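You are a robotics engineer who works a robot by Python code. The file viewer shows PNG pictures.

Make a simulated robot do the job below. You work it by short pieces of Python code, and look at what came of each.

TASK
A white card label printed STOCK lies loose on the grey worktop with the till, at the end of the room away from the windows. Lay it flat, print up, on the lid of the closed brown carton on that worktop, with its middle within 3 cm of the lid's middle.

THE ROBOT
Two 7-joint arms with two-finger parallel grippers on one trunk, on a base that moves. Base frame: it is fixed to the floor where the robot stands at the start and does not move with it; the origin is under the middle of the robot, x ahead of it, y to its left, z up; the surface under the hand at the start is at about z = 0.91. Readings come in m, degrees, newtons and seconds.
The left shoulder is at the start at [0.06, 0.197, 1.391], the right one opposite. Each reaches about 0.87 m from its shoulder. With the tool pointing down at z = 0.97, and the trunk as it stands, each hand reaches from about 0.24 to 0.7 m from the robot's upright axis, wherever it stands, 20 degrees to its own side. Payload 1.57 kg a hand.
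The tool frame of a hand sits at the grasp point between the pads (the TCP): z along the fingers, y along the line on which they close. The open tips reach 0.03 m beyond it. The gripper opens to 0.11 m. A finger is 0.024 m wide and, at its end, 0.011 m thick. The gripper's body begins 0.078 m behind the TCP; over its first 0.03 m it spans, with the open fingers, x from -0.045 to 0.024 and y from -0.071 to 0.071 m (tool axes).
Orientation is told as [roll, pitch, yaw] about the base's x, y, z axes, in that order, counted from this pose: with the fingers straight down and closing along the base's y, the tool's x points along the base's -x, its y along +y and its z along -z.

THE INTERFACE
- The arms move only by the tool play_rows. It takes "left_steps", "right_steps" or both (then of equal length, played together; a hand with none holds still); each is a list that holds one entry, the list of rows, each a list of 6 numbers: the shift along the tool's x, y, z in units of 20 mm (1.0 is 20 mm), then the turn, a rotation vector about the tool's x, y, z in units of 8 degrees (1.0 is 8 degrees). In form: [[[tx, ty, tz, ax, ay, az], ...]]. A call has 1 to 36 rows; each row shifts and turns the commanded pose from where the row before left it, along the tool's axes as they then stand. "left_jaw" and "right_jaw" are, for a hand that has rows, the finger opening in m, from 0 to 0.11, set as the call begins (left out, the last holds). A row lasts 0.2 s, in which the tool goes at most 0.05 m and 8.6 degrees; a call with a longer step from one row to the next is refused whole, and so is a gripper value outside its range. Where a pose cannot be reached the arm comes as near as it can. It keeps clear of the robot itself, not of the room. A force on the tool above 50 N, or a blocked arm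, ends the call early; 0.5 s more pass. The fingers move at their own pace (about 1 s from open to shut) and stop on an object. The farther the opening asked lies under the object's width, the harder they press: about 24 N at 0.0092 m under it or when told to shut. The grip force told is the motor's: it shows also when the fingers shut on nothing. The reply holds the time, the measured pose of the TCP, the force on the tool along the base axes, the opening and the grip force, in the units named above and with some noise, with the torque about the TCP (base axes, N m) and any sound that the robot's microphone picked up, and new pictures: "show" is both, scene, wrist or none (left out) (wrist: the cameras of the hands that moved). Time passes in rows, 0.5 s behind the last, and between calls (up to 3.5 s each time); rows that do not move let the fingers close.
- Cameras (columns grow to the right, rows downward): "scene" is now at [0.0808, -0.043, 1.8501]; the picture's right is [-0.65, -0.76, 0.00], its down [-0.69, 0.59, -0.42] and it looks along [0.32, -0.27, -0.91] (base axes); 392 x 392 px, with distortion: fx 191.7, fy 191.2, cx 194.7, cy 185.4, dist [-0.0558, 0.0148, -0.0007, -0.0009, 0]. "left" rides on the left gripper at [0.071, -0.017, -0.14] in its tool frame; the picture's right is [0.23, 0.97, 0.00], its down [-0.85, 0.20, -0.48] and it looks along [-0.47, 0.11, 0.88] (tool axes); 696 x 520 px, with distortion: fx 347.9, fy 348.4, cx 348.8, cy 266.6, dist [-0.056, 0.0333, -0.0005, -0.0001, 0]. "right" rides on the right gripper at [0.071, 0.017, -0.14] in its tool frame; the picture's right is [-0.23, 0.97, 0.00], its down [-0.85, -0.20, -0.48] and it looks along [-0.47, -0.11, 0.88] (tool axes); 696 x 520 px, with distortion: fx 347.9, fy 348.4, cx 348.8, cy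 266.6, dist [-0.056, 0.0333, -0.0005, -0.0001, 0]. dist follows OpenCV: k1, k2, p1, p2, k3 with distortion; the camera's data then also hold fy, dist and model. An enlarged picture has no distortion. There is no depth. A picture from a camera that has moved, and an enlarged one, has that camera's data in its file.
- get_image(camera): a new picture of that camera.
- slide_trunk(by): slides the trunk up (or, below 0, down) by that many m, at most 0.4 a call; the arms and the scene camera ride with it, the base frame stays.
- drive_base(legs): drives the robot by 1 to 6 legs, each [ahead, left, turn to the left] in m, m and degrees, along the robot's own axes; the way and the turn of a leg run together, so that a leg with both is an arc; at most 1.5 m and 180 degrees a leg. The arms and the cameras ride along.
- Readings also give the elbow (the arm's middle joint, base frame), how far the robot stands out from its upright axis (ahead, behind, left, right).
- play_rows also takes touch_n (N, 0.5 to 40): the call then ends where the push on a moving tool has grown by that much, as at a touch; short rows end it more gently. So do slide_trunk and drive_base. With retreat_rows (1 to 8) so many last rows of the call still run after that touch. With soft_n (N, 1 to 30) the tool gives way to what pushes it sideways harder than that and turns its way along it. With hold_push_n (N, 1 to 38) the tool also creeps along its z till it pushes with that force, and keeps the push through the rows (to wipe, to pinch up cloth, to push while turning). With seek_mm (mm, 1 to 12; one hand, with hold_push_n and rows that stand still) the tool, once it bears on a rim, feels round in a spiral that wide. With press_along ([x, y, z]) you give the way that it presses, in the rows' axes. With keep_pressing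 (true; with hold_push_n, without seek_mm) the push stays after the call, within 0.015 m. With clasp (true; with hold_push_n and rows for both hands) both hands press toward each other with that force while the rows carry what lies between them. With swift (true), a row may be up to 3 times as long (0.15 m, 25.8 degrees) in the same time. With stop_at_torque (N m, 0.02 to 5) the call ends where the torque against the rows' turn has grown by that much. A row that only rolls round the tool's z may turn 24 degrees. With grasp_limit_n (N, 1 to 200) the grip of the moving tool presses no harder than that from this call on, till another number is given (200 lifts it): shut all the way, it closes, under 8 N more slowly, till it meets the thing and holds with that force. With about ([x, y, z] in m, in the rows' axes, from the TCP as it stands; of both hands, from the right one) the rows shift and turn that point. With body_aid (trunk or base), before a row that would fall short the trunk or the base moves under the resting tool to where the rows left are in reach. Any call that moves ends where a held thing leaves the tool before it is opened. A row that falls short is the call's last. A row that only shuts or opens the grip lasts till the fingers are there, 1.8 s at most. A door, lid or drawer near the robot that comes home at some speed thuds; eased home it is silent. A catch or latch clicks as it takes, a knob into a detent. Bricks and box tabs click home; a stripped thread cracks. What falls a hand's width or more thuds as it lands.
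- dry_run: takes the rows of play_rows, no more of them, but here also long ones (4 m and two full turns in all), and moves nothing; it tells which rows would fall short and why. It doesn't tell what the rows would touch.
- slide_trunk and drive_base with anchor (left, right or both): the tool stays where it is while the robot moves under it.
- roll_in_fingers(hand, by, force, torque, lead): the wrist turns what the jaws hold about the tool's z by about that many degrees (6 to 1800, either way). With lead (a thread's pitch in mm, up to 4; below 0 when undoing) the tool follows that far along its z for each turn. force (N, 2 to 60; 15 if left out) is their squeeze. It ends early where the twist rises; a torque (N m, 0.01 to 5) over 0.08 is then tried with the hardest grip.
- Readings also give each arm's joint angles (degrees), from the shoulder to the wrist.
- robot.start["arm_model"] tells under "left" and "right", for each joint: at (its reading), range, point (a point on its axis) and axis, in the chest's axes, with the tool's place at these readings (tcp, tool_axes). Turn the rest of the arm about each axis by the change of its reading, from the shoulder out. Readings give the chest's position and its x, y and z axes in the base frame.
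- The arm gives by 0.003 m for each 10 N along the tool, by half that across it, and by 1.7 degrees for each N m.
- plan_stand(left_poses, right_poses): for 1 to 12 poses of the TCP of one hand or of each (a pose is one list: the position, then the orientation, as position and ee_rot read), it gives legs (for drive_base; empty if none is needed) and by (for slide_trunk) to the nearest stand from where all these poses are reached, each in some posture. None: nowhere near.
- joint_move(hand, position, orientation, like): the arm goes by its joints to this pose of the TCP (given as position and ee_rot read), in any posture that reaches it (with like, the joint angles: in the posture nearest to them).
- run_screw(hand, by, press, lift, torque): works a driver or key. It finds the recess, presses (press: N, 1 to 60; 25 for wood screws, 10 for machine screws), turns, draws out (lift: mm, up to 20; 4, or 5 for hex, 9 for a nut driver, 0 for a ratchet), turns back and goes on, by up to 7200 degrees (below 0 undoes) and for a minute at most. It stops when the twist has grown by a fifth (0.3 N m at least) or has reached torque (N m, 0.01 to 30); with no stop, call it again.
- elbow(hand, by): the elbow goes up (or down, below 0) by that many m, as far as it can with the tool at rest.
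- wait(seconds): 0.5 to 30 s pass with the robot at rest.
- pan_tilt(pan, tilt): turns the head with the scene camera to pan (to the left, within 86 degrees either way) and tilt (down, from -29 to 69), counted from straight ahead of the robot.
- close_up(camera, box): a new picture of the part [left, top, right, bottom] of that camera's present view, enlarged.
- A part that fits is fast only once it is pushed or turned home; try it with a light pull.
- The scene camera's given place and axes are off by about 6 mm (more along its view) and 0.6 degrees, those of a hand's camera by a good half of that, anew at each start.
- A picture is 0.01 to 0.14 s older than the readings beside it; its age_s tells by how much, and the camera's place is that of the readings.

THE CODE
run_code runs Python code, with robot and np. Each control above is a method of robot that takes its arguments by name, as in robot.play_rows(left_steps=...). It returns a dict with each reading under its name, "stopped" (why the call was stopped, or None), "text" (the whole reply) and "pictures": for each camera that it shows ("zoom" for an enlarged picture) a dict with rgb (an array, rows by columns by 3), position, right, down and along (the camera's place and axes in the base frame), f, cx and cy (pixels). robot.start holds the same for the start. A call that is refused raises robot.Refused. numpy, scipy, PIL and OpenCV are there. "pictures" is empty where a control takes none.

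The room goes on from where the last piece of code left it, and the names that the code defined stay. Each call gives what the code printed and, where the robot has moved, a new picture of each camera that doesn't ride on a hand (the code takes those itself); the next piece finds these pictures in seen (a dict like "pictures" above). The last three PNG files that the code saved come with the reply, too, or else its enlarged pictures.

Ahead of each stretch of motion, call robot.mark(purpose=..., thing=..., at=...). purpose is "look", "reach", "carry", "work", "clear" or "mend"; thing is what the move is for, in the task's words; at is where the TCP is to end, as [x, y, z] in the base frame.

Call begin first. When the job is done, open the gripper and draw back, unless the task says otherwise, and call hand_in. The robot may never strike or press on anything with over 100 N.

Request:
begin()

```text
The code runs in /workdir/runs/start0.
t: 0.0
left_position: [0.449, 0.0224, 1.3344]
left_ee_rot: [0.1, 0.2, 0.0]
left_wrist_force: [-0.6, -0.9, 0.9]
left_wrist_torque: [-0.02, 0.0, -0.03]
left_grip_width: 0.1103
left_gripper_force: 0.0
left_joint angles: [-19.3, 17.9, 5.8, 96.9, -2.0, 65.3, 25.7]
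left_elbow: [0.1767, 0.153, 1.6781]
right_position: [0.3375, -0.4093, 1.337]
right_ee_rot: [0.1, 0.0, 0.0]
right_wrist_force: [-0.1, -0.4, -0.2]
right_wrist_torque: [0.0, 0.02, 0.02]
right_grip_width: 0.1102
right_gripper_force: 0.2
right_joint angles: [8.8, 4.7, -30.0, 114.4, 2.7, 61.4, -40.1]
right_elbow: [0.1144, -0.2227, 1.7008]
trunk travel left (down, up): [-0.886, 0.104]
robot x, y, heading: [0.0005, -0.0016, 0.2]
stands out: [0.5, 0.326, 0.294, 0.481]
chest position: [0.0018, -0.002, 1.3898]
chest axes: [[1.0, 0.0, -0.0017], [0.0, 1.0, 0.0012], [0.0017, -0.0012, 1.0]]
head pan, tilt: [-40.5, 65.2]
at 0 s; pictures: scene
```

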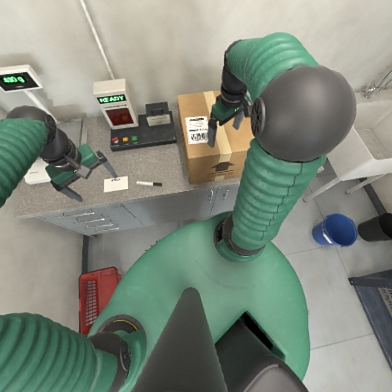

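```python
from PIL import Image
import cv2
print(robot.start.keys())
print(robot.start['arm_model'])
def save(p,name,scale=1):
    im=Image.fromarray(np.asarray(p['rgb']).astype(np.uint8))
    if scale!=1: im=im.resize((int(im.width*scale),int(im.height*scale)),Image.LANCZOS)
    im.save(name)
def info(p):
    return {k:v for k,v in p.items() if k!='rgb'}
s0=robot.get_image(camera='scene')['pictures']['scene']
print(info(s0))
l0=robot.get_image(camera='left')['pictures']['left']
r0=robot.get_image(camera='right')['pictures']['right']
print(info(l0)); print(info(r0))
z0=robot.close_up(camera='scene',box=[60,60,280,280])['pictures']['zoom']
print(info(z0), z0['rgb'].shape)
save(z0,'z0.png');save(l0,'l0.png');save(r0,'r0.png')
```

```text
dict_keys(['stopped', 'text', 't', 'left_position', 'left_ee_rot', 'left_wrist_force', 'left_wrist_torque', 'left_grip_width', 'left_gripper_force', 'left_joint angles', 'left_elbow', 'right_position', 'right_ee_rot', 'right_wrist_force', 'right_wrist_torque', 'right_grip_width', 'right_gripper_force', 'right_joint angles', 'right_elbow', 'trunk travel left (down, up)', 'robot x, y, heading', 'stands out', 'chest position', 'chest axes', 'head pan, tilt', 'pictures', 'arm_model'])
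{'left': {'at': [-19.35, 17.88, 5.81, 96.92, -1.97, 65.26, 25.71], 'range': [[-129.0, 129.0], [-18.0, 155.0], [-147.0, 147.0], [2.0, 147.0], [-164.0, 164.0], [-115.0, 115.0], [-172.0, 172.0]], 'point': [[0.0578, 0.1987, -0.0992], [0.0577, 0.1988, 0.0008], [0.0845, 0.1894, 0.0896], [0.1777, 0.153, 0.2859], [0.2727, 0.1087, 0.2769], [0.445, 0.0257, 0.1894], [0.4452, 0.0256, 0.1194]], 'axis': [[-0.0017, 0.0012, 1.0], [0.3313, 0.9435, -0.0006], [-0.2882, 0.1006, -0.9523], [0.4205, 0.9067, -0.0314], [-0.8193, 0.3944, 0.4162], [0.4337, 0.9011, -0.0002], [-0.0023, 0.0013, 1.0]], 'slides': [False, False, False, False, False, False, False], 'tcp': [0.4456, 0.0254, -0.0536], 'tool_axes': [[-1.0, -0.0001, -0.0023], [-0.0001, 1.0, -0.0013], [0.0023, -0.0013, -1.0]]}, 'right': {'at': [8.83, 4.73, -30.02, 114.45, 2.71, 61.45, -40.06], 'range': [[-129.0, 129.0], [-18.0, 155.0], [-147.0, 147.0], [2.0, 147.0], [-164.0, 164.0], [-115.0, 115.0], [-172.0, 172.0]], 'point': [[0.0578, -0.1957, -0.0987], [0.0577, -0.1956, 0.0013], [0.0651, -0.1966, 0.0942], [0.11, -0.2214, 0.3084], [0.1906, -0.287, 0.2925], [0.3323, -0.406, 0.1925], [0.3325, -0.4061, 0.1225]], 'axis': [[0.0017, -0.0012, -1.0], [0.1535, 0.9881, -0.0009], [0.0797, -0.0115, 0.9967], [0.6257, 0.779, -0.0411], [0.6734, -0.5659, -0.4756], [0.6436, 0.7654, 0.0004], [0.0023, -0.0014, -1.0]], 'slides': [False, False, False, False, False, False, False], 'tcp': [0.3329, -0.4064, -0.0505], 'tool_axes': [[-1.0, 0.0, -0.0023], [0.0, 1.0, -0.0014], [0.0023, -0.0014, -1.0]]}}
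{'position': array([ 0.0808, -0.043 ,  1.8501]), 'right': array([-6.500e-01, -7.599e-01,  2.000e-04]), 'down': array([-0.6908,  0.5908, -0.4168]), 'along': array([ 0.3166, -0.2711, -0.909 ]), 'f': 191.7, 'cx': 194.7, 'cy': 185.4, 'fy': 191.2, 'dist': array([-0.0558,  0.0148, -0.0007, -0.0009,  0.    ]), 'model': 'radial', 'age_s': 0.035}
{'position': array([0.3787, 0.0043, 1.4749]), 'right': array([-2.274e-01,  9.738e-01,  8.000e-04]), 'down': array([0.8563, 0.1996, 0.4764]), 'along': array([ 0.4637,  0.109 , -0.8793]), 'f': 347.9, 'cx': 348.8, 'cy': 266.6, 'fy': 348.4, 'dist': array([-0.056 ,  0.0333, -0.0005, -0.0001,  0.    ]), 'model': 'radial', 'age_s': 0.041}
{'position': array([ 0.2667, -0.3929,  1.4777]), 'right': array([2.257e-01, 9.741e-01, 8.000e-04]), 'down': array([ 0.8554, -0.1986,  0.4784]), 'along': array([ 0.4662, -0.1074, -0.8781]), 'f': 347.9, 'cx': 348.8, 'cy': 266.6, 'fy': 348.4, 'dist': array([-0.056 ,  0.0333, -0.0005, -0.0001,  0.    ]), 'model': 'radial', 'age_s': 0.041}
{'position': array([ 0.0808, -0.043 ,  1.8501]), 'right': array([-6.500e-01, -7.599e-01,  2.000e-04]), 'down': array([-0.6908,  0.5908, -0.4168]), 'along': array([ 0.3166, -0.2711, -0.909 ]), 'f': 328.1, 'cx': 240.3, 'cy': 223.5, 'age_s': 0.035} (392, 392, 3)
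at 0 s; pictures: z0.png, l0.png, r0.png
```

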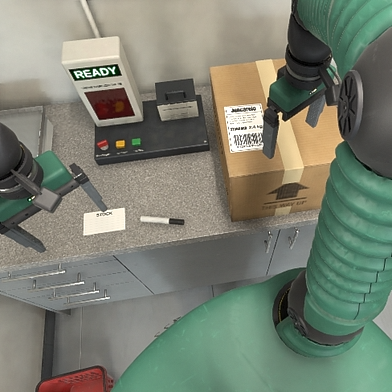

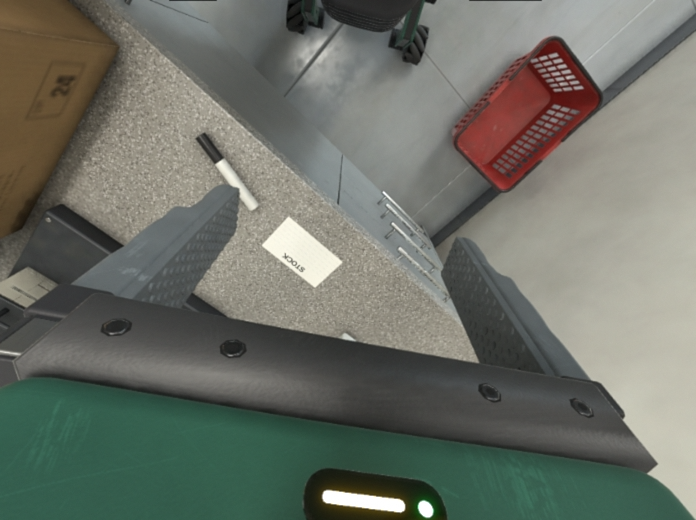

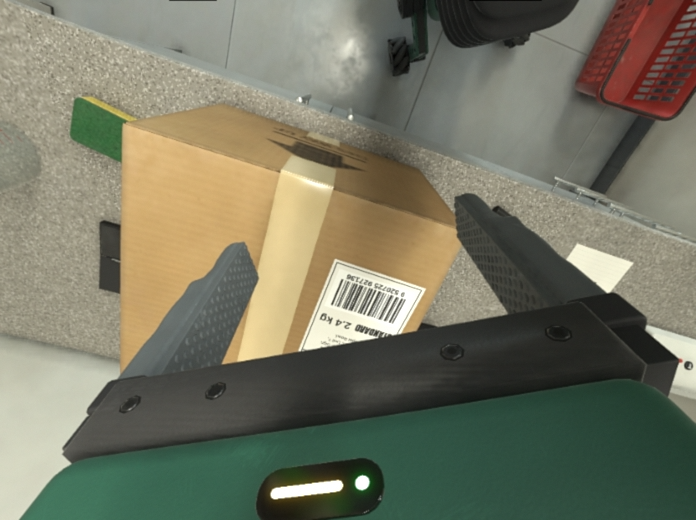

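```python
zs=robot.close_up(camera='scene',box=[85,150,175,240])['pictures']['zoom']
zl=robot.close_up(camera='left',box=[230,170,400,298])['pictures']['zoom']
zc=robot.close_up(camera='scene',box=[165,80,275,190])['pictures']['zoom']
for z in (zs,zl,zc): print(info(z), z['rgb'].shape)
save(zs,'zs.png',2);save(zl,'zl.png',1.5);save(zc,'zc.png',2)
```

```text
{'position': array([ 0.0808, -0.043 ,  1.8501]), 'right': array([-6.500e-01, -7.599e-01,  2.000e-04]), 'down': array([-0.6908,  0.5908, -0.4168]), 'along': array([ 0.3166, -0.2711, -0.909 ]), 'f': 814.2, 'cx': 475.4, 'cy': 153.7, 'age_s': 0.035} (392, 392, 3)
{'position': array([0.3787, 0.0043, 1.4749]), 'right': array([-2.274e-01,  9.738e-01,  8.000e-04]), 'down': array([0.8563, 0.1996, 0.4764]), 'along': array([ 0.4637,  0.109 , -0.8793]), 'f': 1395.4, 'cx': 485.0, 'cy': 390.4, 'age_s': 0.041} (517, 696, 3)
{'position': array([ 0.0808, -0.043 ,  1.8501]), 'right': array([-6.500e-01, -7.599e-01,  2.000e-04]), 'down': array([-0.6908,  0.5908, -0.4168]), 'along': array([ 0.3166, -0.2711, -0.909 ]), 'f': 665.3, 'cx': 105.1, 'cy': 375.5, 'age_s': 0.035} (392, 392, 3)
at 0 s; pictures: zs.png, zl.png, zc.png
```

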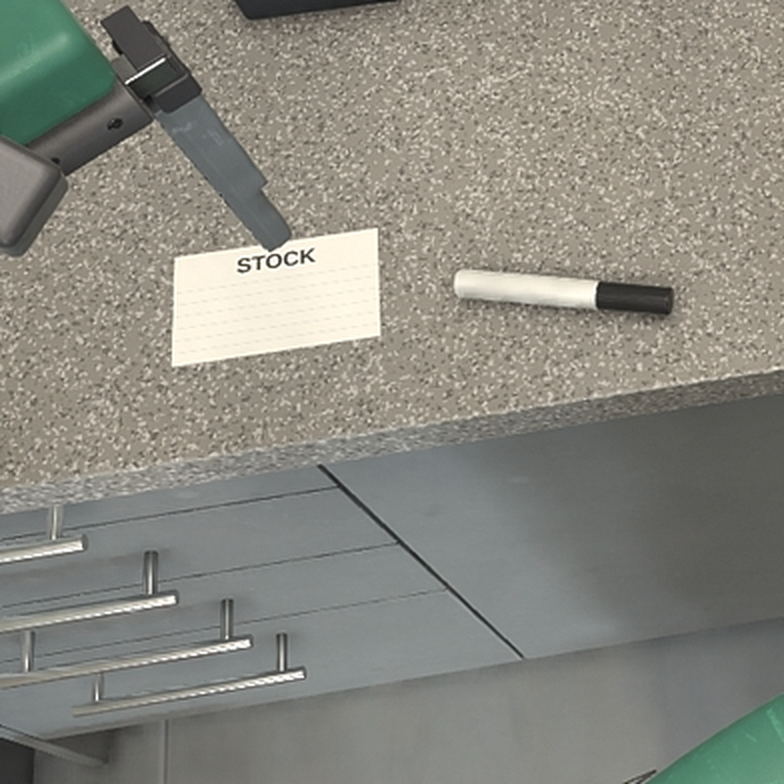

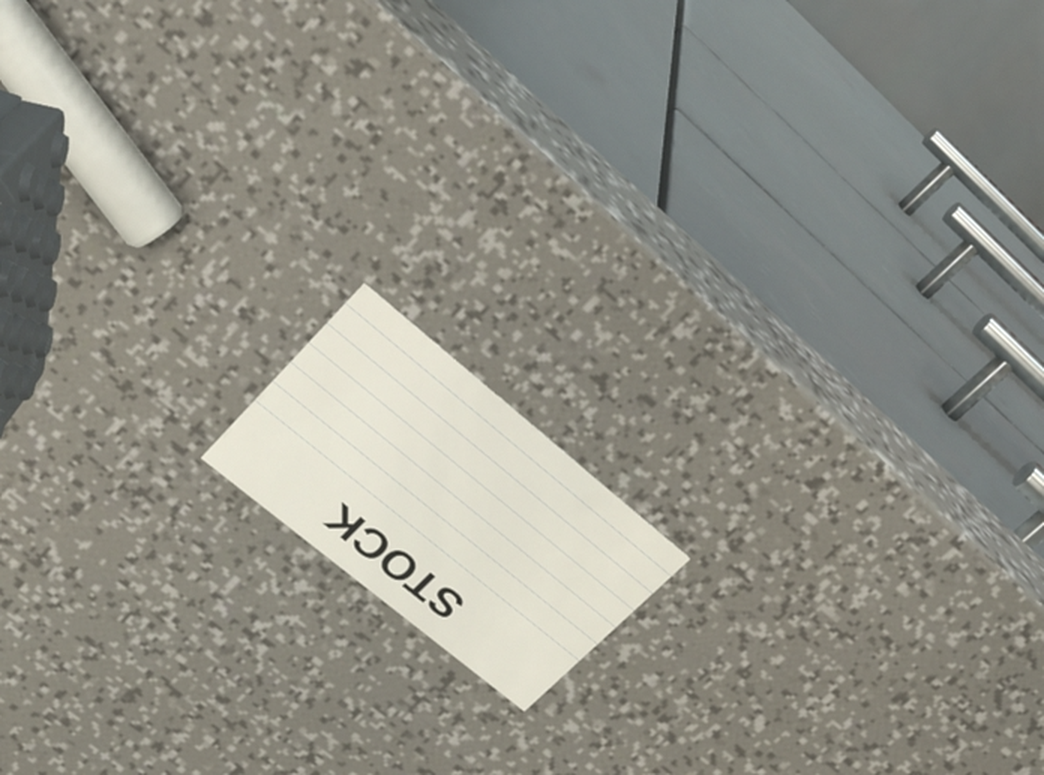

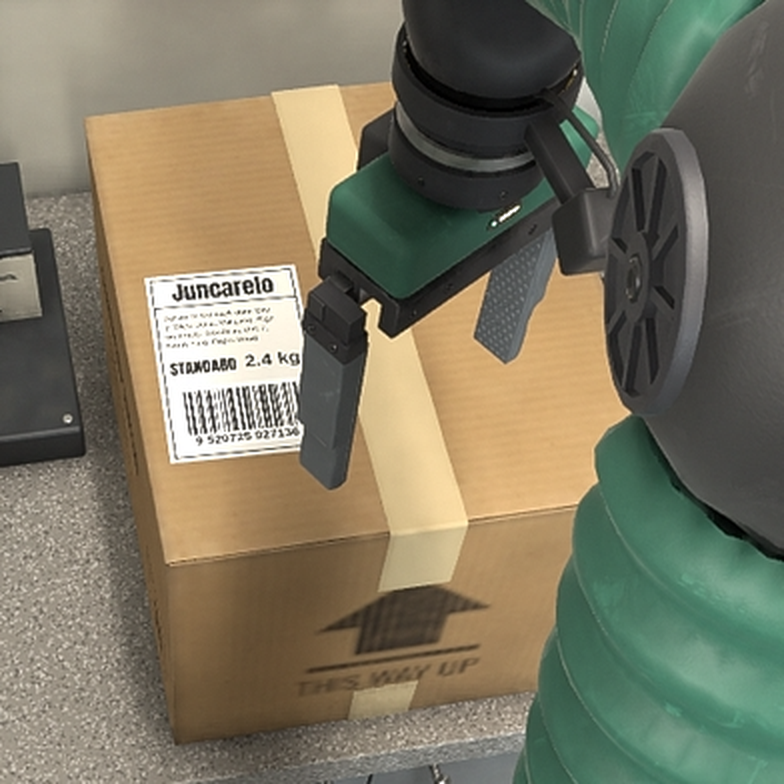

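```python
def ray(p,u,v):
    if 'dist' in p:
        K=np.array([[p['f'],0,p['cx']],[0,p.get('fy',p['f']),p['cy']],[0,0,1.]])
        x,y=cv2.undistortPoints(np.array([[[u,v]]],float),K,np.array(p['dist'],float))[0,0]
    else:
        x=(u-p['cx'])/p['f']; y=(v-p['cy'])/p['f']
    d=np.array(p['right'])*x+np.array(p['down'])*y+np.array(p['along'])
    return np.array(p['position']),d/np.linalg.norm(d)
def onz(p,u,v,z):
    o,d=ray(p,u,v); return o+d*(z-o[2])/d[2]
def tri(*rs):
    A=np.zeros((3,3));b=np.zeros(3)
    for o,d in rs:
        M=np.eye(3)-np.outer(d,d);A+=M;b+=M@o
    X=np.linalg.solve(A,b)
    return X,[np.linalg.norm(np.cross(X-o,d)) for o,d in rs]
def proj(p,X):
    X=np.array(X,float)-np.array(p['position'])
    c=np.array([X@p['right'],X@p['down'],X@p['along']])
    if 'dist' in p:
        K=np.array([[p['f'],0,p['cx']],[0,p.get('fy',p['f']),p['cy']],[0,0,1.]])
        return cv2.projectPoints(c[None],np.zeros(3),np.zeros(3),K,np.array(p['dist'],float))[0][0,0]
    return np.array([c[0]/c[2]*p['f']+p['cx'],c[1]/c[2]*p['f']+p['cy']])
np.set_printoptions(precision=4,suppress=True)
def un(pt,s): return ((pt[0]+.5)/s-.5,(pt[1]+.5)/s-.5)
cs=[(175,256),(378,228),(381,335),(171,367)]
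cl=[(525,711),(201,458),(364,283),(690,558)]
C=[]
for a,b in zip(cs,cl):
    X,e=tri(ray(zs,*un(a,2)),ray(zl,*un(b,1.5)))
    print(X,e, onz(zs,*un(a,2),.91), onz(zl,*un(b,1.5),.91))
    C.append(onz(zl,*un(b,1.5),.91))
C=np.array(C)
print([np.linalg.norm(C[i]-C[(i+1)%4]) for i in range(4)])
print('edge')
for pt in [(385,8),(560,165),(770,360),(1030,600)]: print(onz(zl,*un(pt,1.5),.91))
for pt in [(0,487),(400,425),(780,368)]: print(onz(zs,*un(pt,2),.91))
print('carton')
print(tri(ray(zc,*un((165,564),2)),ray(r0,458,228)))
print(tri(ray(zc,*un((390,532),2)),ray(r0,334,187)))
print(tri(ray(zc,*un((467,522),2)),ray(r0,280,171)))
print(tri(ray(zc,*un((170,464),2)),ray(r0,425,289)))
print(tri(ray(zc,*un((176,744),2)),ray(l0,119,46)))
zr=robot.close_up(camera='right',box=[540,200,680,305])['pictures']['zoom']
save(zr,'zr.png',1.5)
zr2=robot.close_up(camera='right',box=[100,70,500,370])['pictures']['zoom']
save(zr2,'zr2.png',1.5)
zl2=robot.close_up(camera='left',box=[255,205,365,290])['pictures']['zoom']
save(zl2,'zl2.png',1.5)
```

```text
[0.569  0.0126 1.1746] [np.float64(0.0012794357993370928), np.float64(0.0012794357993371642)] [0.7613 0.0329 0.91  ] [0.7352 0.022  0.91  ]
[ 0.6087 -0.0703  1.0351] [np.float64(0.0038227282840811324), np.float64(0.0038227282840813956)] [ 0.6937 -0.0774  0.91  ] [ 0.6701 -0.0879  0.91  ]
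[ 0.5565 -0.038   1.0313] [np.float64(0.00074149433272655), np.float64(0.0007414943327266713)] [ 0.6276 -0.038   0.91  ] [ 0.6046 -0.0488  0.91  ]
[0.5726 0.0462 1.0973] [np.float64(0.004098590968742802), np.float64(0.004098590968742784)] [0.6942 0.0734 0.91  ] [0.6698 0.0609 0.91  ]
[np.float64(0.12768550945751472), np.float64(0.07620424445270213), np.float64(0.12760372661937652), np.float64(0.07608296125314498)]
edge
[ 0.5265 -0.0547  0.91  ]
[ 0.5581 -0.001   0.91  ]
[0.6013 0.0693 0.91  ]
[0.6603 0.1661 0.91  ]
[0.6915 0.1911 0.91  ]
[ 0.5683 -0.0143  0.91  ]
[ 0.4464 -0.2152  0.91  ]
carton
(array([ 0.4319, -0.313 ,  1.1483]), [np.float64(0.007972737411022304), np.float64(0.007972737411022257)])
(array([ 0.3521, -0.4235,  1.1729]), [np.float64(0.005031629086239409), np.float64(0.005031629086239643)])
(array([ 0.3271, -0.4648,  1.1736]), [np.float64(0.0051141476225375505), np.float64(0.005114147622537537)])
(array([ 0.4855, -0.358 ,  1.16  ]), [np.float64(0.003945274783114794), np.float64(0.0039452747831149985)])
(array([ 0.4076, -0.2889,  0.966 ]), [np.float64(0.0029869825001048594), np.float64(0.0029869825001048347)])
at 0 s; pictures: zr.png, zr2.png, zl2.png
```

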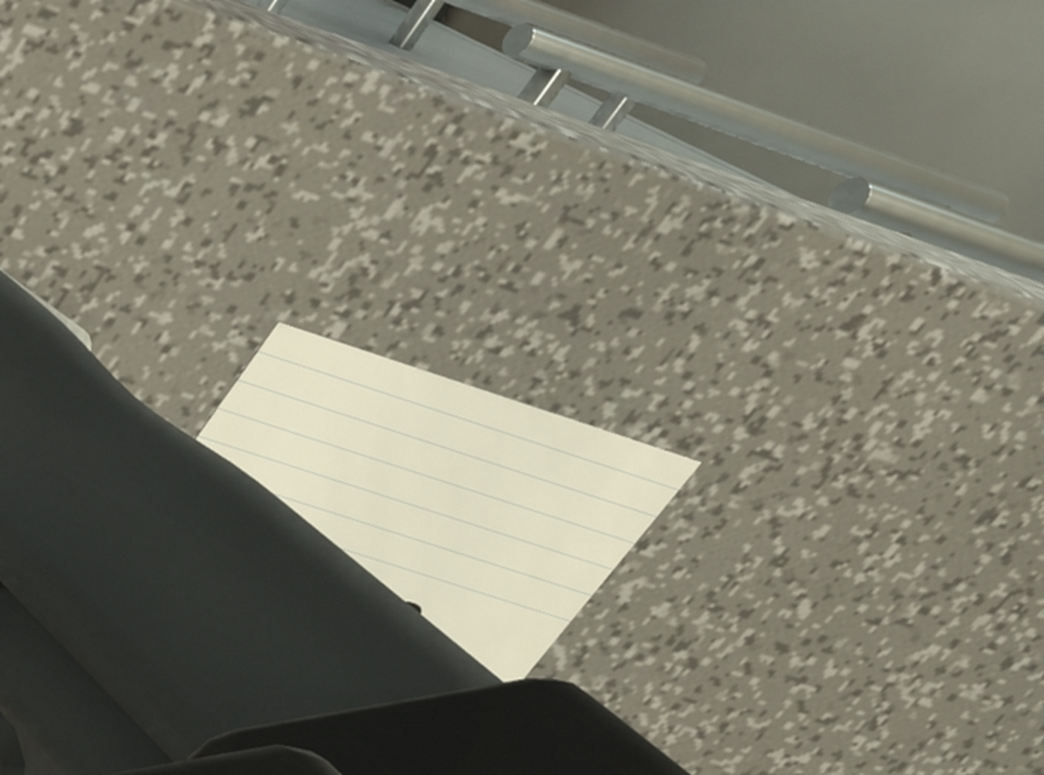

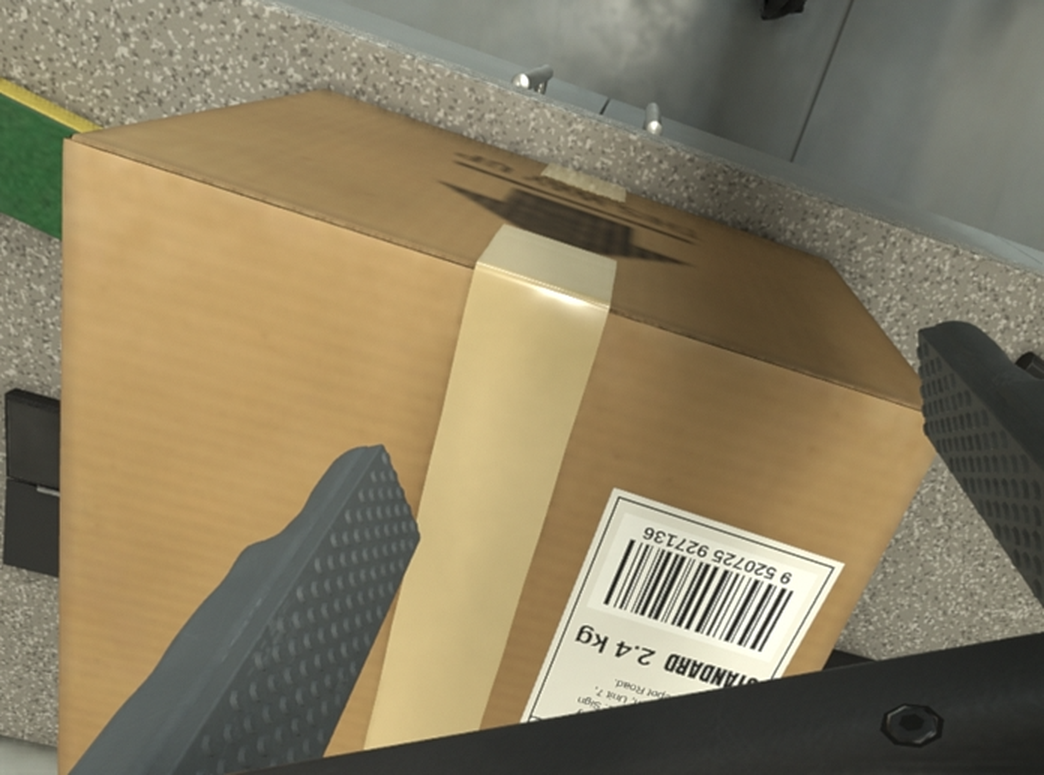

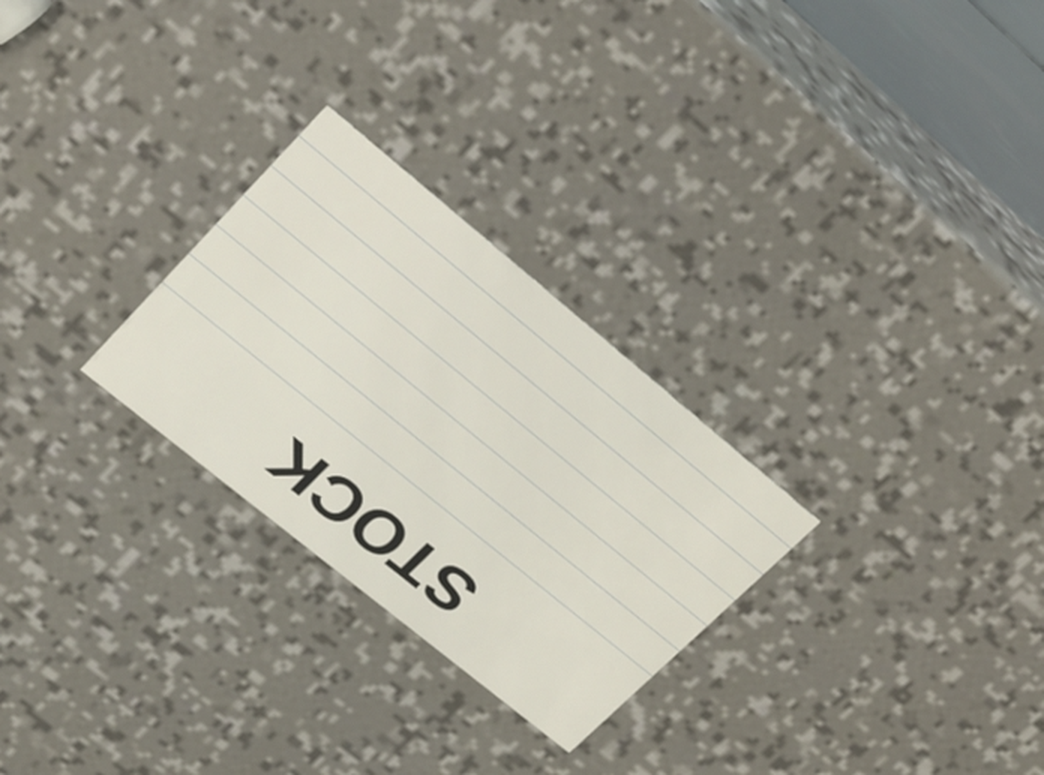

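```python
for a,b in [((279,322),(364,283)),((700,461),(690,558))]:
    print(tri(ray(zr,*un(a,1.5)),ray(zl,*un(b,1.5))), onz(zr,*un(a,1.5),.91))
for pt in [(230,5),(600,147),(1030,303)]: print(onz(zr,*un(pt,1.5),.91))
for pt in [(275,2),(620,125),(1035,272)]: print(onz(zr2,*un(pt,1.5),.91))
print('carton bottom')
for pt in [(322,89),(829,261)]: print(onz(zr2,*un(pt,1.5),.91))
print(onz(l0,119,46,.91), onz(zc,*un((176,744),2),.91))
for z in (1.10,1.12,1.13,1.14,1.15,1.16):
    print(z,[onz(zr2,*un(pt,1.5),z) for pt in [(63,139),(543,287),(920,409)]],[onz(zc,*un(pt,2),z) for pt in [(165,564),(429,527),(85,117),(305,89)]])
print(robot.start['text'])
za=robot.close_up(camera='scene',box=[0,50,200,250])['pictures']['zoom']
save(za,'za.png',2)
zb=robot.close_up(camera='scene',box=[192,50,392,250])['pictures']['zoom']
save(zb,'zb.png',2)
save(s0,'s0.png',2.5)
```

```text
(array([ 0.6062, -0.0494,  0.9176]), [np.float64(0.004477631825003799), np.float64(0.004477631825003732)]) [ 0.6159 -0.0449  0.91  ]
(array([0.6722, 0.0594, 0.9152]), [np.float64(0.004664163227012896), np.float64(0.0046641632270131165)]) [0.6815 0.0639 0.91  ]
[ 0.5281 -0.0631  0.91  ]
[0.585  0.0264 0.91  ]
[0.6527 0.1365 0.91  ]
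[ 0.207  -0.5932  0.91  ]
[ 0.3119 -0.4207  0.91  ]
[ 0.4561 -0.1827  0.91  ]
carton bottom
[ 0.254  -0.5852  0.91  ]
[ 0.4193 -0.3103  0.91  ]
[ 0.4086 -0.3182  0.91  ] [ 0.4307 -0.307   0.91  ]
1.1 [array([ 0.2518, -0.6282,  1.1   ]), array([ 0.3515, -0.4591,  1.1   ]), array([ 0.4447, -0.306 ,  1.1   ])] [array([ 0.4657, -0.3326,  1.1   ]), array([ 0.3728, -0.4861,  1.1   ]), array([ 0.8279, -0.551 ,  1.1   ]), array([ 0.7379, -0.705 ,  1.1   ])]
1.12 [array([ 0.2526, -0.6157,  1.12  ]), array([ 0.347 , -0.4556,  1.12  ]), array([ 0.4353, -0.3106,  1.12  ])] [array([ 0.4554, -0.3249,  1.12  ]), array([ 0.3651, -0.4743,  1.12  ]), array([ 0.808 , -0.5375,  1.12  ]), array([ 0.7204, -0.6874,  1.12  ])]
1.13 [array([ 0.253 , -0.6095,  1.13  ]), array([ 0.3448, -0.4538,  1.13  ]), array([ 0.4306, -0.3129,  1.13  ])] [array([ 0.4503, -0.321 ,  1.13  ]), array([ 0.3612, -0.4684,  1.13  ]), array([ 0.798 , -0.5307,  1.13  ]), array([ 0.7116, -0.6786,  1.13  ])]
1.14 [array([ 0.2534, -0.6033,  1.14  ]), array([ 0.3425, -0.4521,  1.14  ]), array([ 0.4259, -0.3152,  1.14  ])] [array([ 0.4451, -0.3171,  1.14  ]), array([ 0.3573, -0.4625,  1.14  ]), array([ 0.788 , -0.5239,  1.14  ]), array([ 0.7028, -0.6697,  1.14  ])]
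1.15 [array([ 0.2538, -0.597 ,  1.15  ]), array([ 0.3403, -0.4503,  1.15  ]), array([ 0.4212, -0.3175,  1.15  ])] [array([ 0.44  , -0.3133,  1.15  ]), array([ 0.3534, -0.4566,  1.15  ]), array([ 0.7781, -0.5172,  1.15  ]), array([ 0.6941, -0.6609,  1.15  ])]
1.16 [array([ 0.2542, -0.5908,  1.16  ]), array([ 0.338 , -0.4486,  1.16  ]), array([ 0.4164, -0.3198,  1.16  ])] [array([ 0.4349, -0.3094,  1.16  ]), array([ 0.3495, -0.4507,  1.16  ]), array([ 0.7681, -0.5104,  1.16  ]), array([ 0.6853, -0.6521,  1.16  ])]
t: 0.0
left_position: [0.449, 0.0224, 1.3344]
left_ee_rot: [0.1, 0.2, 0.0]
left_wrist_force: [-0.6, -0.9, 0.9]
left_wrist_torque: [-0.02, 0.0, -0.03]
left_grip_width: 0.1103
left_gripper_force: 0.0
left_joint angles: [-19.3, 17.9, 5.8, 96.9, -2.0, 65.3, 25.7]
left_elbow: [0.1767, 0.153, 1.6781]
right_position: [0.3375, -0.4093, 1.337]
right_ee_rot: [0.1, 0.0, 0.0]
right_wrist_force: [-0.1, -0.4, -0.2]
right_wrist_torque: [0.0, 0.02, 0.02]
right_grip_width: 0.1102
right_gripper_force: 0.2
right_joint angles: [8.8, 4.7, -30.0, 114.4, 2.7, 61.4, -40.1]
right_elbow: [0.1144, -0.2227, 1.7008]
trunk travel left (down, up): [-0.886, 0.104]
robot x, y, heading: [0.0005, -0.0016, 0.2]
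stands out: [0.5, 0.326, 0.294, 0.481]
chest position: [0.0018, -0.002, 1.3898]
chest axes: [[1.0, 0.0, -0.0017], [0.0, 1.0, 0.0012], [0.0017, -0.0012, 1.0]]
head pan, tilt: [-40.5, 65.2]
at 0 s; pictures: za.png, zb.png, s0.png
```

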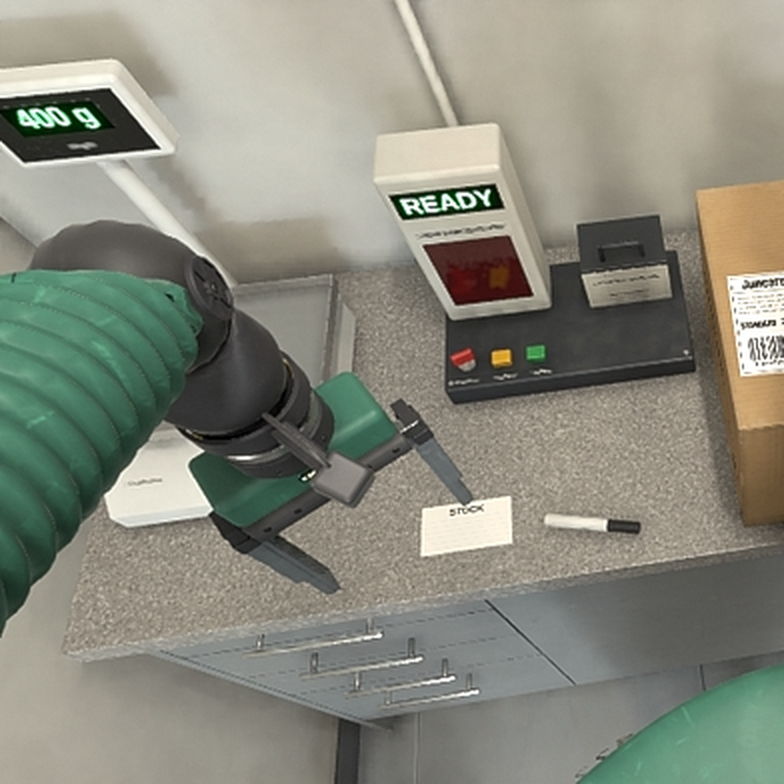

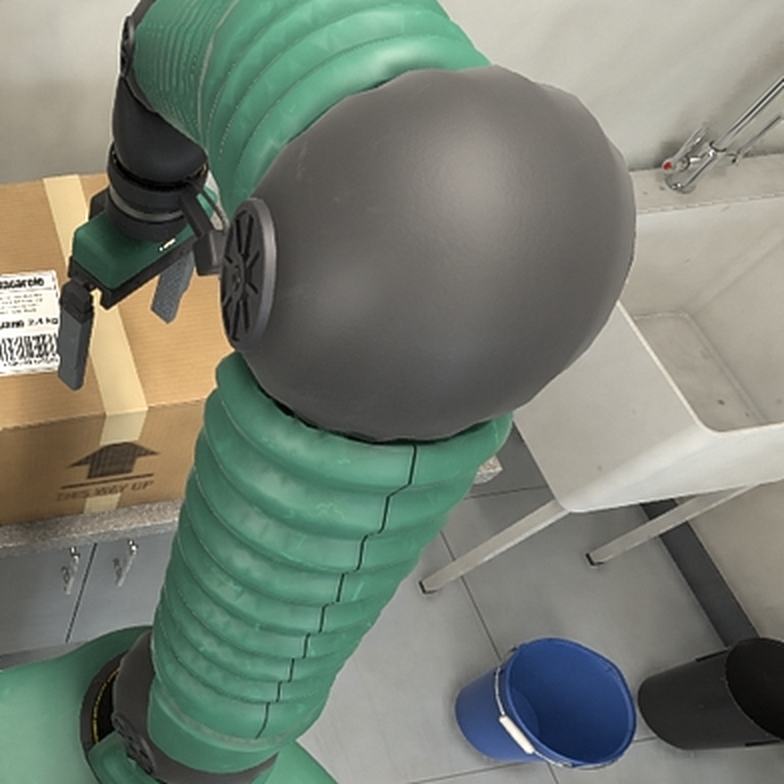

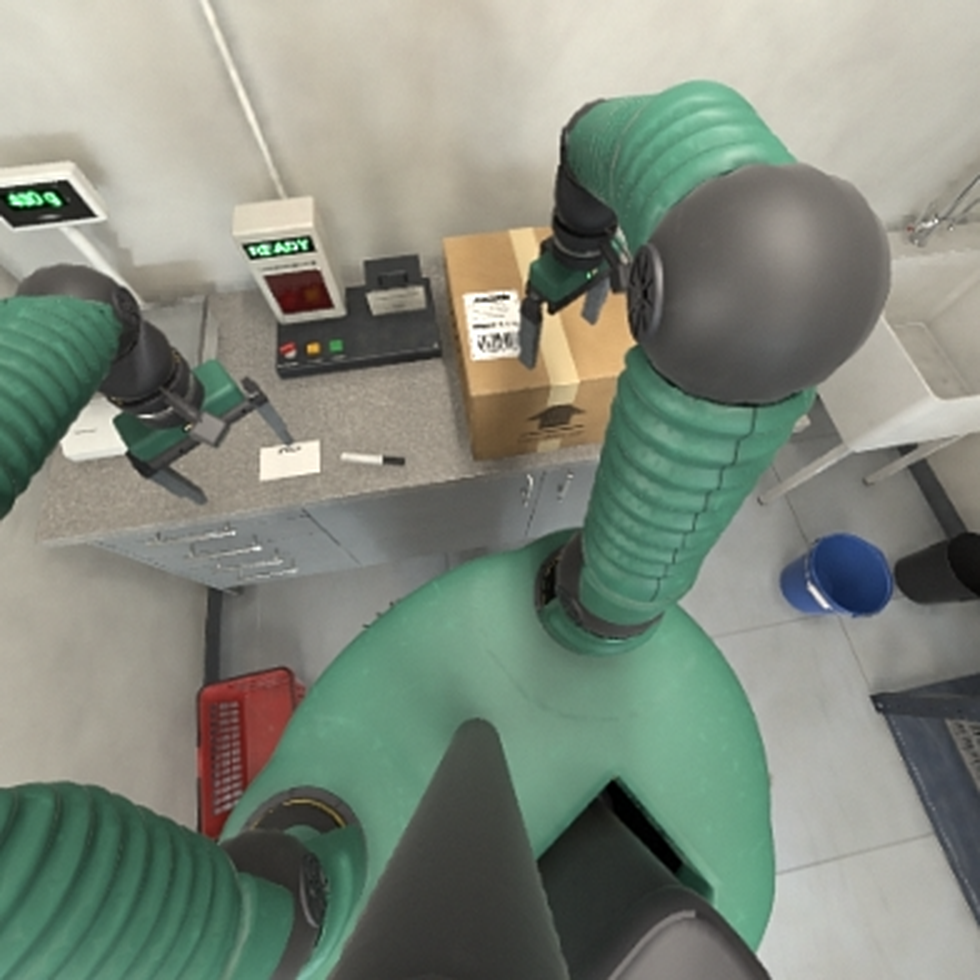

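```python
from scipy.spatial.transform import Rotation as Rot, Slerp
R0=np.diag([-1.,1,-1])
def R_of(rpy): return Rot.from_euler('xyz',rpy,degrees=True).as_matrix()@R0
def rpy_of(R): return Rot.from_matrix(R@R0.T).as_euler('xyz',degrees=True)
def pose(r,h='left'): return np.array(r[h+'_position'],float),R_of(r[h+'_ee_rot'])
def rows_of(P):
    out=[]
    for (p,R),(q,S) in zip(P[:-1],P[1:]):
        out.append([float(x) for x in np.r_[R.T@(q-p)/.02, np.degrees(Rot.from_matrix(R.T@S).as_rotvec())/8]])
    return out
def Rz(a): return Rot.from_euler('z',a,degrees=True).as_matrix()
def Rp(down,yaw=0):
    # fingers point 'down' degrees below level, heading yaw; jaws close in the vertical plane
    a=np.radians(down); z=np.array([np.cos(a),0,-np.sin(a)]); x=np.array([0,-1.,0]); y=np.cross(z,x)
    return Rz(yaw)@np.c_[x,y,z]
def lin(a,b,n):
    s=Slerp([0,1],Rot.from_matrix([a[1],b[1]]))
    return [(a[0]+(b[0]-a[0])*t,s(t).as_matrix()) for t in np.linspace(0,1,n+1)[1:]]
A=np.array
st=pose(robot.start)
for flip in (0,1):
    F=np.diag([-1.,-1,1]) if flip else np.eye(3)
    W=[(A([.595,.335,1.0]),Rp(90)@F,4),(A([.595,.335,.94]),Rp(90)@F,1),(A([.503,.335,.94]),Rp(90)@F,2),(A([.48,.335,.98]),Rp(75)@F,1),(A([.39,.335,.91]),Rp(0)@F,5),(A([.443,.335,.91]),Rp(0)@F,1),(A([.43,.3,1.0]),Rp(0)@F,2),(A([.5,.1,1.27]),Rp(15)@F,4),(A([.68,-.21,1.27]),Rp(35)@F,4),(A([.68,-.21,1.2]),Rp(35)@F,1)]
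    P=[st]
    for p,R,n in W: P+=lin(P[-1],(p,R),n)
    print(flip,robot.dry_run(left_steps=[rows_of(P)])['text'])
print('wheels',onz(l0,295,30,0.05),onz(l0,415,62,0.05))
print('basket',[onz(l0,*q,.22) for q in [(455,142),(505,192),(603,100),(557,37)]])
print('bucket',onz(s0,325,225,.25),'shelf',onz(s0,349,278,0.1))
print('till',[onz(za,*un(q,2),.91) for q in [(452,404),(693,372)]],'scale',[onz(za,*un(q,2),.91) for q in [(125,528),(210,518),(352,372)]])
zf=robot.close_up(camera='left',box=[400,210,600,400])['pictures']['zoom']; save(zf,'zf.png',1.3)
zf2=robot.close_up(camera='scene',box=[195,105,255,165])['pictures']['zoom']; save(zf2,'zf2.png',2)
```

```text
0 left hand would fall short: row 19, 20 (row 19: joint 4 at its end (1 is at the shoulder); short by 0.016 m and 1.0 degrees; no clear posture reaches the last pose from here; it does with the base 0.0 m ahead and -0.1 to the left and the trunk moved by -0.3; it does with the tool turned by [-12.0, -21.0, -17.0] degrees about the base axes; with body_aid the robot looks for a place from which the rows are in reach)
1 left hand would fall short: row 19, 20, 24, 25 (row 19: joint 4 at its end (1 is at the shoulder); short by 0.016 m and 1.0 degrees; the last pose is in reach with the trunk moved by -0.05 m; with body_aid the robot looks for a place from which the rows are in reach)
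wheels [ 0.269  -0.2109  0.05  ] [0.2668 0.2227 0.05  ]
basket [array([0.4791, 0.407 , 0.22  ]), array([0.6022, 0.6538, 0.22  ]), array([0.2373, 0.8394, 0.22  ]), array([0.1143, 0.6015, 0.22  ])]
bucket [-0.3766 -1.1277  0.25  ] shelf [-0.8257 -0.9982  0.1   ]
till [array([ 0.8945, -0.0941,  0.91  ]), array([ 0.6961, -0.4212,  0.91  ])] scale [array([1.0136, 0.3769, 0.91  ]), array([0.9491, 0.2766, 0.91  ]), array([ 1.0536, -0.0032,  0.91  ])]
at 0 s; pictures: scene, zf.png, zf2.png
```

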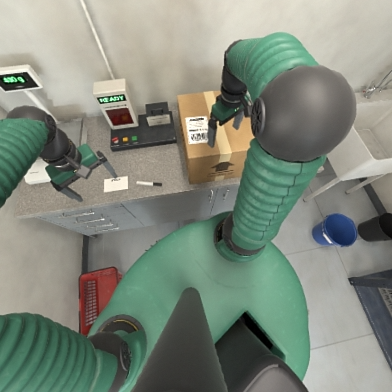

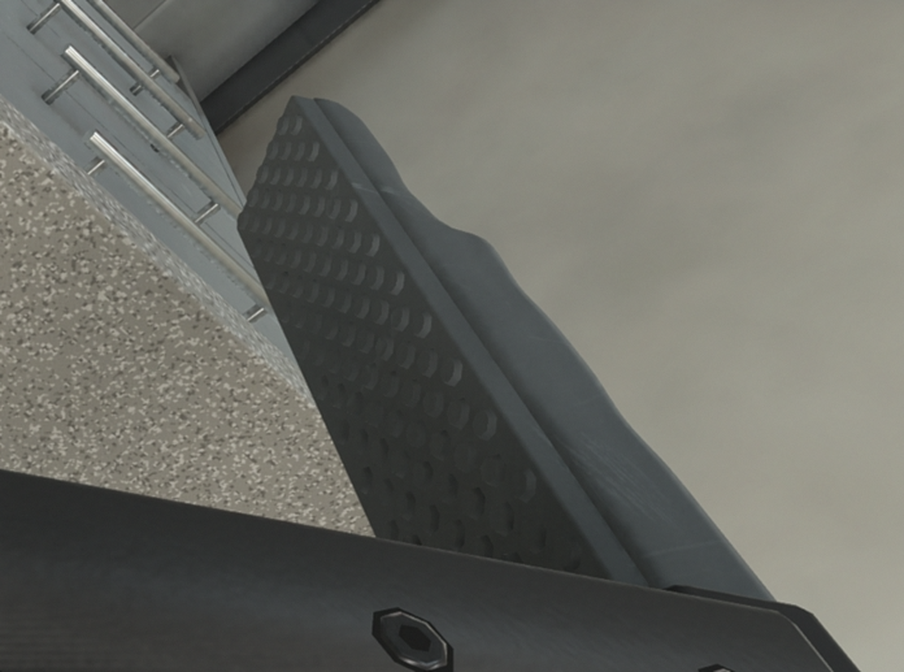

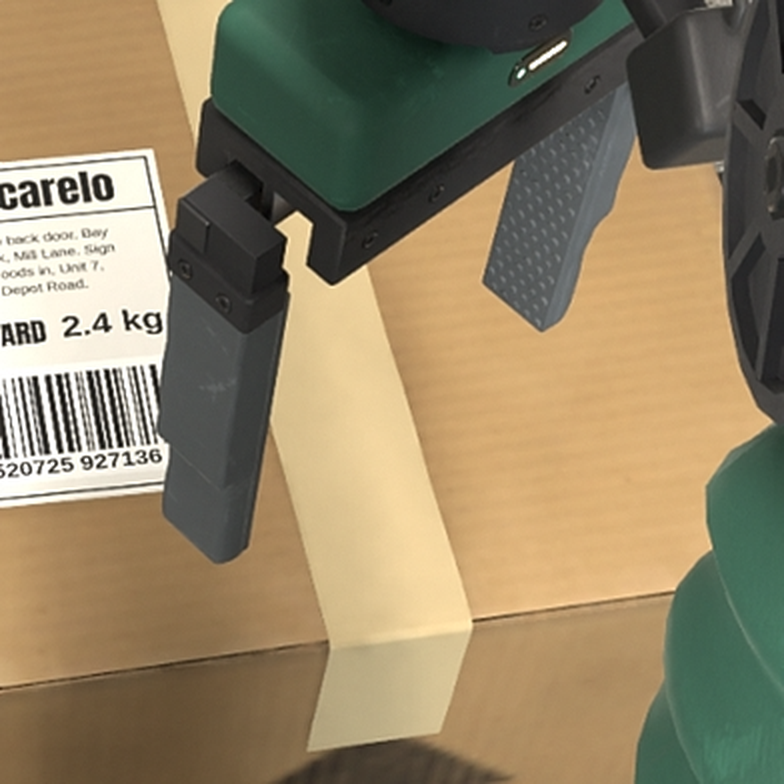

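```python
M=robot.start['arm_model']['left']
pts=A(M['point']); print(np.linalg.norm(pts[3]-pts[1]),np.linalg.norm(pts[5]-pts[3]),np.linalg.norm(A(M['tcp'])-pts[5]))
for dn,de in [(0,0),(0,-.05),(0.02,-.07)]:
    o=A([dn,de,0])
    W=[(A([.595,.335,1.0]),Rp(90),4),(A([.595,.335,.94]),Rp(90),1),(A([.503,.335,.94]),Rp(90),2),(A([.48,.335,.98]),Rp(75),1),(A([.39,.335,.91]),Rp(0),5),(A([.443,.335,.91]),Rp(0),1),(A([.46,.33,1.0]),Rp(0),2),(A([.58,.1,1.27]),Rp(22),4),(A([.68,-.21,1.27]),Rp(35),4),(A([.68,-.21,1.2]),Rp(35),1),(A([.63,-.21,1.2]),Rp(35),1),(A([.58,-.15,1.3]),Rp(40),2)]
    P=[st]
    for p,R,n in W: P+=lin(P[-1],(p-o,R),n)
    print(dn,de,robot.dry_run(left_steps=[rows_of(P)])['text'])
    ps=[[float(x) for x in np.r_[W[i][0]-o,rpy_of(W[i][1])]] for i in (1,2,4,5,9,10)]
    print('   ',robot.plan_stand(left_poses=ps)['text'])
```

```text
0.3126973776672903 0.31139497426901414 0.2430009259241619
0 0 every row is in reach
    legs: [[0.075, 0.0, 0.0], [0.0, 0.0, -15.0]]
by: -0.1
0 -0.05 every row is in reach
    legs: [[0.15, -0.075, 0.0]]
by: -0.1
0.02 -0.07 every row is in reach
    legs: [[0.15, -0.075, 0.0]]
by: -0.1
at 0 s; pictures: scene
```

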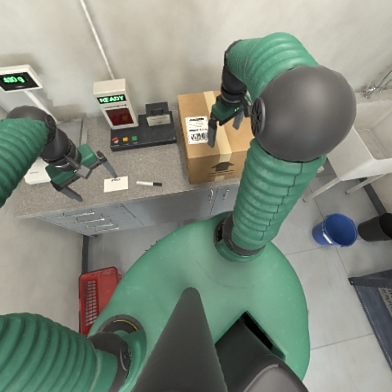

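```python
from scipy.optimize import least_squares
ax=A(M['axis']); q0=A(M['at']); rng=A(M['range'])
def fk(q):
    R=np.eye(3); t=np.zeros(3); J=[]
    for i in range(7):
        J.append(R@pts[i]+t)
        Ri=Rot.from_rotvec(ax[i]/np.linalg.norm(ax[i])*np.radians(q[i]-q0[i])).as_matrix()
        t=t+R@(pts[i]-Ri@pts[i]); R=R@Ri
    return R@A(M['tcp'])+t, R@A(M['tool_axes']).T, A(J)
def ik(p,R,qi,w=1e-4):
    def f(q):
        a,B,_=fk(q)
        return np.r_[(a-p)*10,Rot.from_matrix(R.T@B).as_rotvec()*3,(q-qi)*w]
    s=least_squares(f,np.clip(qi,rng[:,0]+1e-3,rng[:,1]-1e-3),bounds=(rng[:,0],rng[:,1]))
    return s.x,np.linalg.norm(s.fun[:6])
for dz in (0,-.1):
  for de in (0,):
    o=A([0,de,1.39+dz]); q=q0.copy(); cur=(A(M['tcp']),st[1]); print(dz,de)
    for p,R,n in W:
        for pp,RR in lin(cur,(p-o,R),n*3): q,e=ik(pp,RR,q)
        cur=(p-o,R); print(p,np.round(q),round(e,3),fk(q)[2][3]+o)
```

```text
0 0
[0.595 0.335 1.   ] [  7.  76. -14.  59.  18.  46.  66.] 0.0 [0.364  0.2465 1.4321]
[0.595 0.335 0.94 ] [  8.  86. -13.  50.  19.  45.  67.] 0.0 [0.3655 0.252  1.3764]
[0.503 0.335 0.94 ] [11. 73. -9. 83. 20. 25. 59.] 0.0 [0.3586 0.261  1.4488]
[0.48  0.335 0.98 ] [ 28.  61.   8. 108.  16.  -3.  49.] 0.0 [0.316  0.3293 1.5092]
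[0.39  0.335 0.91 ] [ 74. 120.   8.  84. -76. -89.  64.] 0.0 [0.1334 0.4377 1.2036]
[0.443 0.335 0.91 ] [ 69. 120.  14.  80. -73. -84.  66.] 0.0 [0.1557 0.4292 1.2034]
[0.46 0.33 1.  ] [ 71. 106.  18. 103. -69. -83.  57.] 0.0 [0.1644 0.4685 1.2739]
[0.58 0.1  1.27] [ 45.  76.  77. 133.  22. -79.  16.] 0.0 [0.2959 0.3899 1.4581]
[ 0.68 -0.21  1.27] [-18.  84.  82.  52.  45. -72. -10.] 0.0 [0.3404 0.0677 1.4168]
[ 0.68 -0.21  1.2 ] [-19.  91.  79.  51.  41. -68.  -5.] 0.0 [0.3399 0.0643 1.3819]
[ 0.63 -0.21  1.2 ] [-15.  89.  79.  67.  39. -77.   3.] 0.0 [0.3494 0.0862 1.39  ]
[ 0.58 -0.15  1.3 ] [ -1.  78.  89.  90.  52. -90.   1.] 0.0 [0.3614 0.1597 1.454 ]
-0.1 0
[0.595 0.335 1.   ] [  6.  63. -15.  67.  17.  53.  67.] 0.0 [0.3465 0.2387 1.404 ]
[0.595 0.335 0.94 ] [  7.  70. -14.  63.  18.  48.  66.] 0.0 [0.3584 0.2436 1.3638]
[0.503 0.335 0.94 ] [  8.  57. -12.  93.  19.  31.  59.] 0.0 [0.3338 0.2474 1.4293]
[0.48  0.335 0.98 ] [ 24.  44.   4. 115.  21.   8.  48.] 0.0 [0.2781 0.2953 1.4905]
[0.39  0.335 0.91 ] [ 82. 105.  12. 110. -79. -84.  54.] 0.0 [0.1059 0.4868 1.1787]
[0.443 0.335 0.91 ] [ 78. 105.  19. 106. -74. -79.  55.] 0.0 [0.1309 0.4806 1.1765]
[0.46 0.33 1.  ] [ 79.  92.  25. 123. -67. -76.  49.] 0.0 [0.1309 0.4996 1.2465]
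[0.58 0.1  1.27] [ 50.  58.  90. 131.  42. -70.  15.] 0.0 [0.2531 0.3786 1.4559]
[ 0.68 -0.21  1.27] [-22.  73.  78.  45.  60. -72. -18.] 0.0 [0.3224 0.0559 1.3762]
[ 0.68 -0.21  1.2 ] [-20.  78.  74.  51.  55. -70. -10.] 0.0 [0.3341 0.0644 1.3483]
[ 0.63 -0.21  1.2 ] [-15.  74.  75.  67.  55. -77.  -0.] 0.0 [0.3397 0.0865 1.3659]
[ 0.58 -0.15  1.3 ] [ -2.  62.  87.  83.  68. -86.  -4.] 0.0 [0.3318 0.1543 1.4346]
at 0 s; pictures: none, as the robot has not moved
```

```python
robot.mark(purpose='reach',thing='white card label printed STOCK',at=[0.683,-0.021,0.94])
r=robot.drive_base(legs=[[0,0,-31.4]])
print(r['text'])
s1=r['pictures']['scene']; print(info(s1))
l1=robot.get_image(camera='left')['pictures']['left']; r1=robot.get_image(camera='right')['pictures']['right']
save(s1,'s1.png',2.5);save(l1,'l1.png');save(r1,'r1.png')
```

```text
t: 2.1
left_position: [0.3969, -0.2141, 1.3341]
left_ee_rot: [0.1, 0.1, -31.2]
left_wrist_force: [-0.6, -0.2, -0.4]
left_wrist_torque: [0.02, -0.02, -0.05]
left_grip_width: 0.1103
left_gripper_force: 0.0
left_joint angles: [-19.3, 18.0, 5.8, 96.8, -2.0, 65.4, 25.7]
left_elbow: [0.2318, 0.036, 1.6756]
right_position: [0.0784, -0.5248, 1.3369]
right_ee_rot: [0.1, 0.1, -31.2]
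right_wrist_force: [0.1, -0.5, 0.2]
right_wrist_torque: [0.01, 0.0, -0.01]
right_grip_width: 0.1102
right_gripper_force: 0.1
right_joint angles: [8.8, 4.7, -30.0, 114.4, 2.7, 61.6, -40.0]
right_elbow: [-0.0209, -0.245, 1.6963]
trunk travel left (down, up): [-0.886, 0.104]
robot x, y, heading: [0.0016, 0.0013, -31.6]
stands out: [0.501, 0.319, 0.297, 0.48]
chest position: [0.0018, -0.0019, 1.3886]
chest axes: [[0.8552, -0.5182, -0.0018], [0.5182, 0.8552, 0.0008], [0.0012, -0.0016, 1.0]]
head pan, tilt: [-40.5, 65.3]
{'position': array([ 0.0475, -0.0782,  1.8501]), 'right': array([-0.9497, -0.3131,  0.0006]), 'down': array([-0.2848,  0.8632, -0.4169]), 'along': array([ 0.13  , -0.3961, -0.9089]), 'f': 191.7, 'cx': 194.7, 'cy': 185.4, 'fy': 191.2, 'dist': array([-0.0558,  0.0148, -0.0007, -0.0009,  0.    ]), 'model': 'radial', 'age_s': 0.028}
at 2 s; pictures: scene, s1.png, l1.png, r1.png
```

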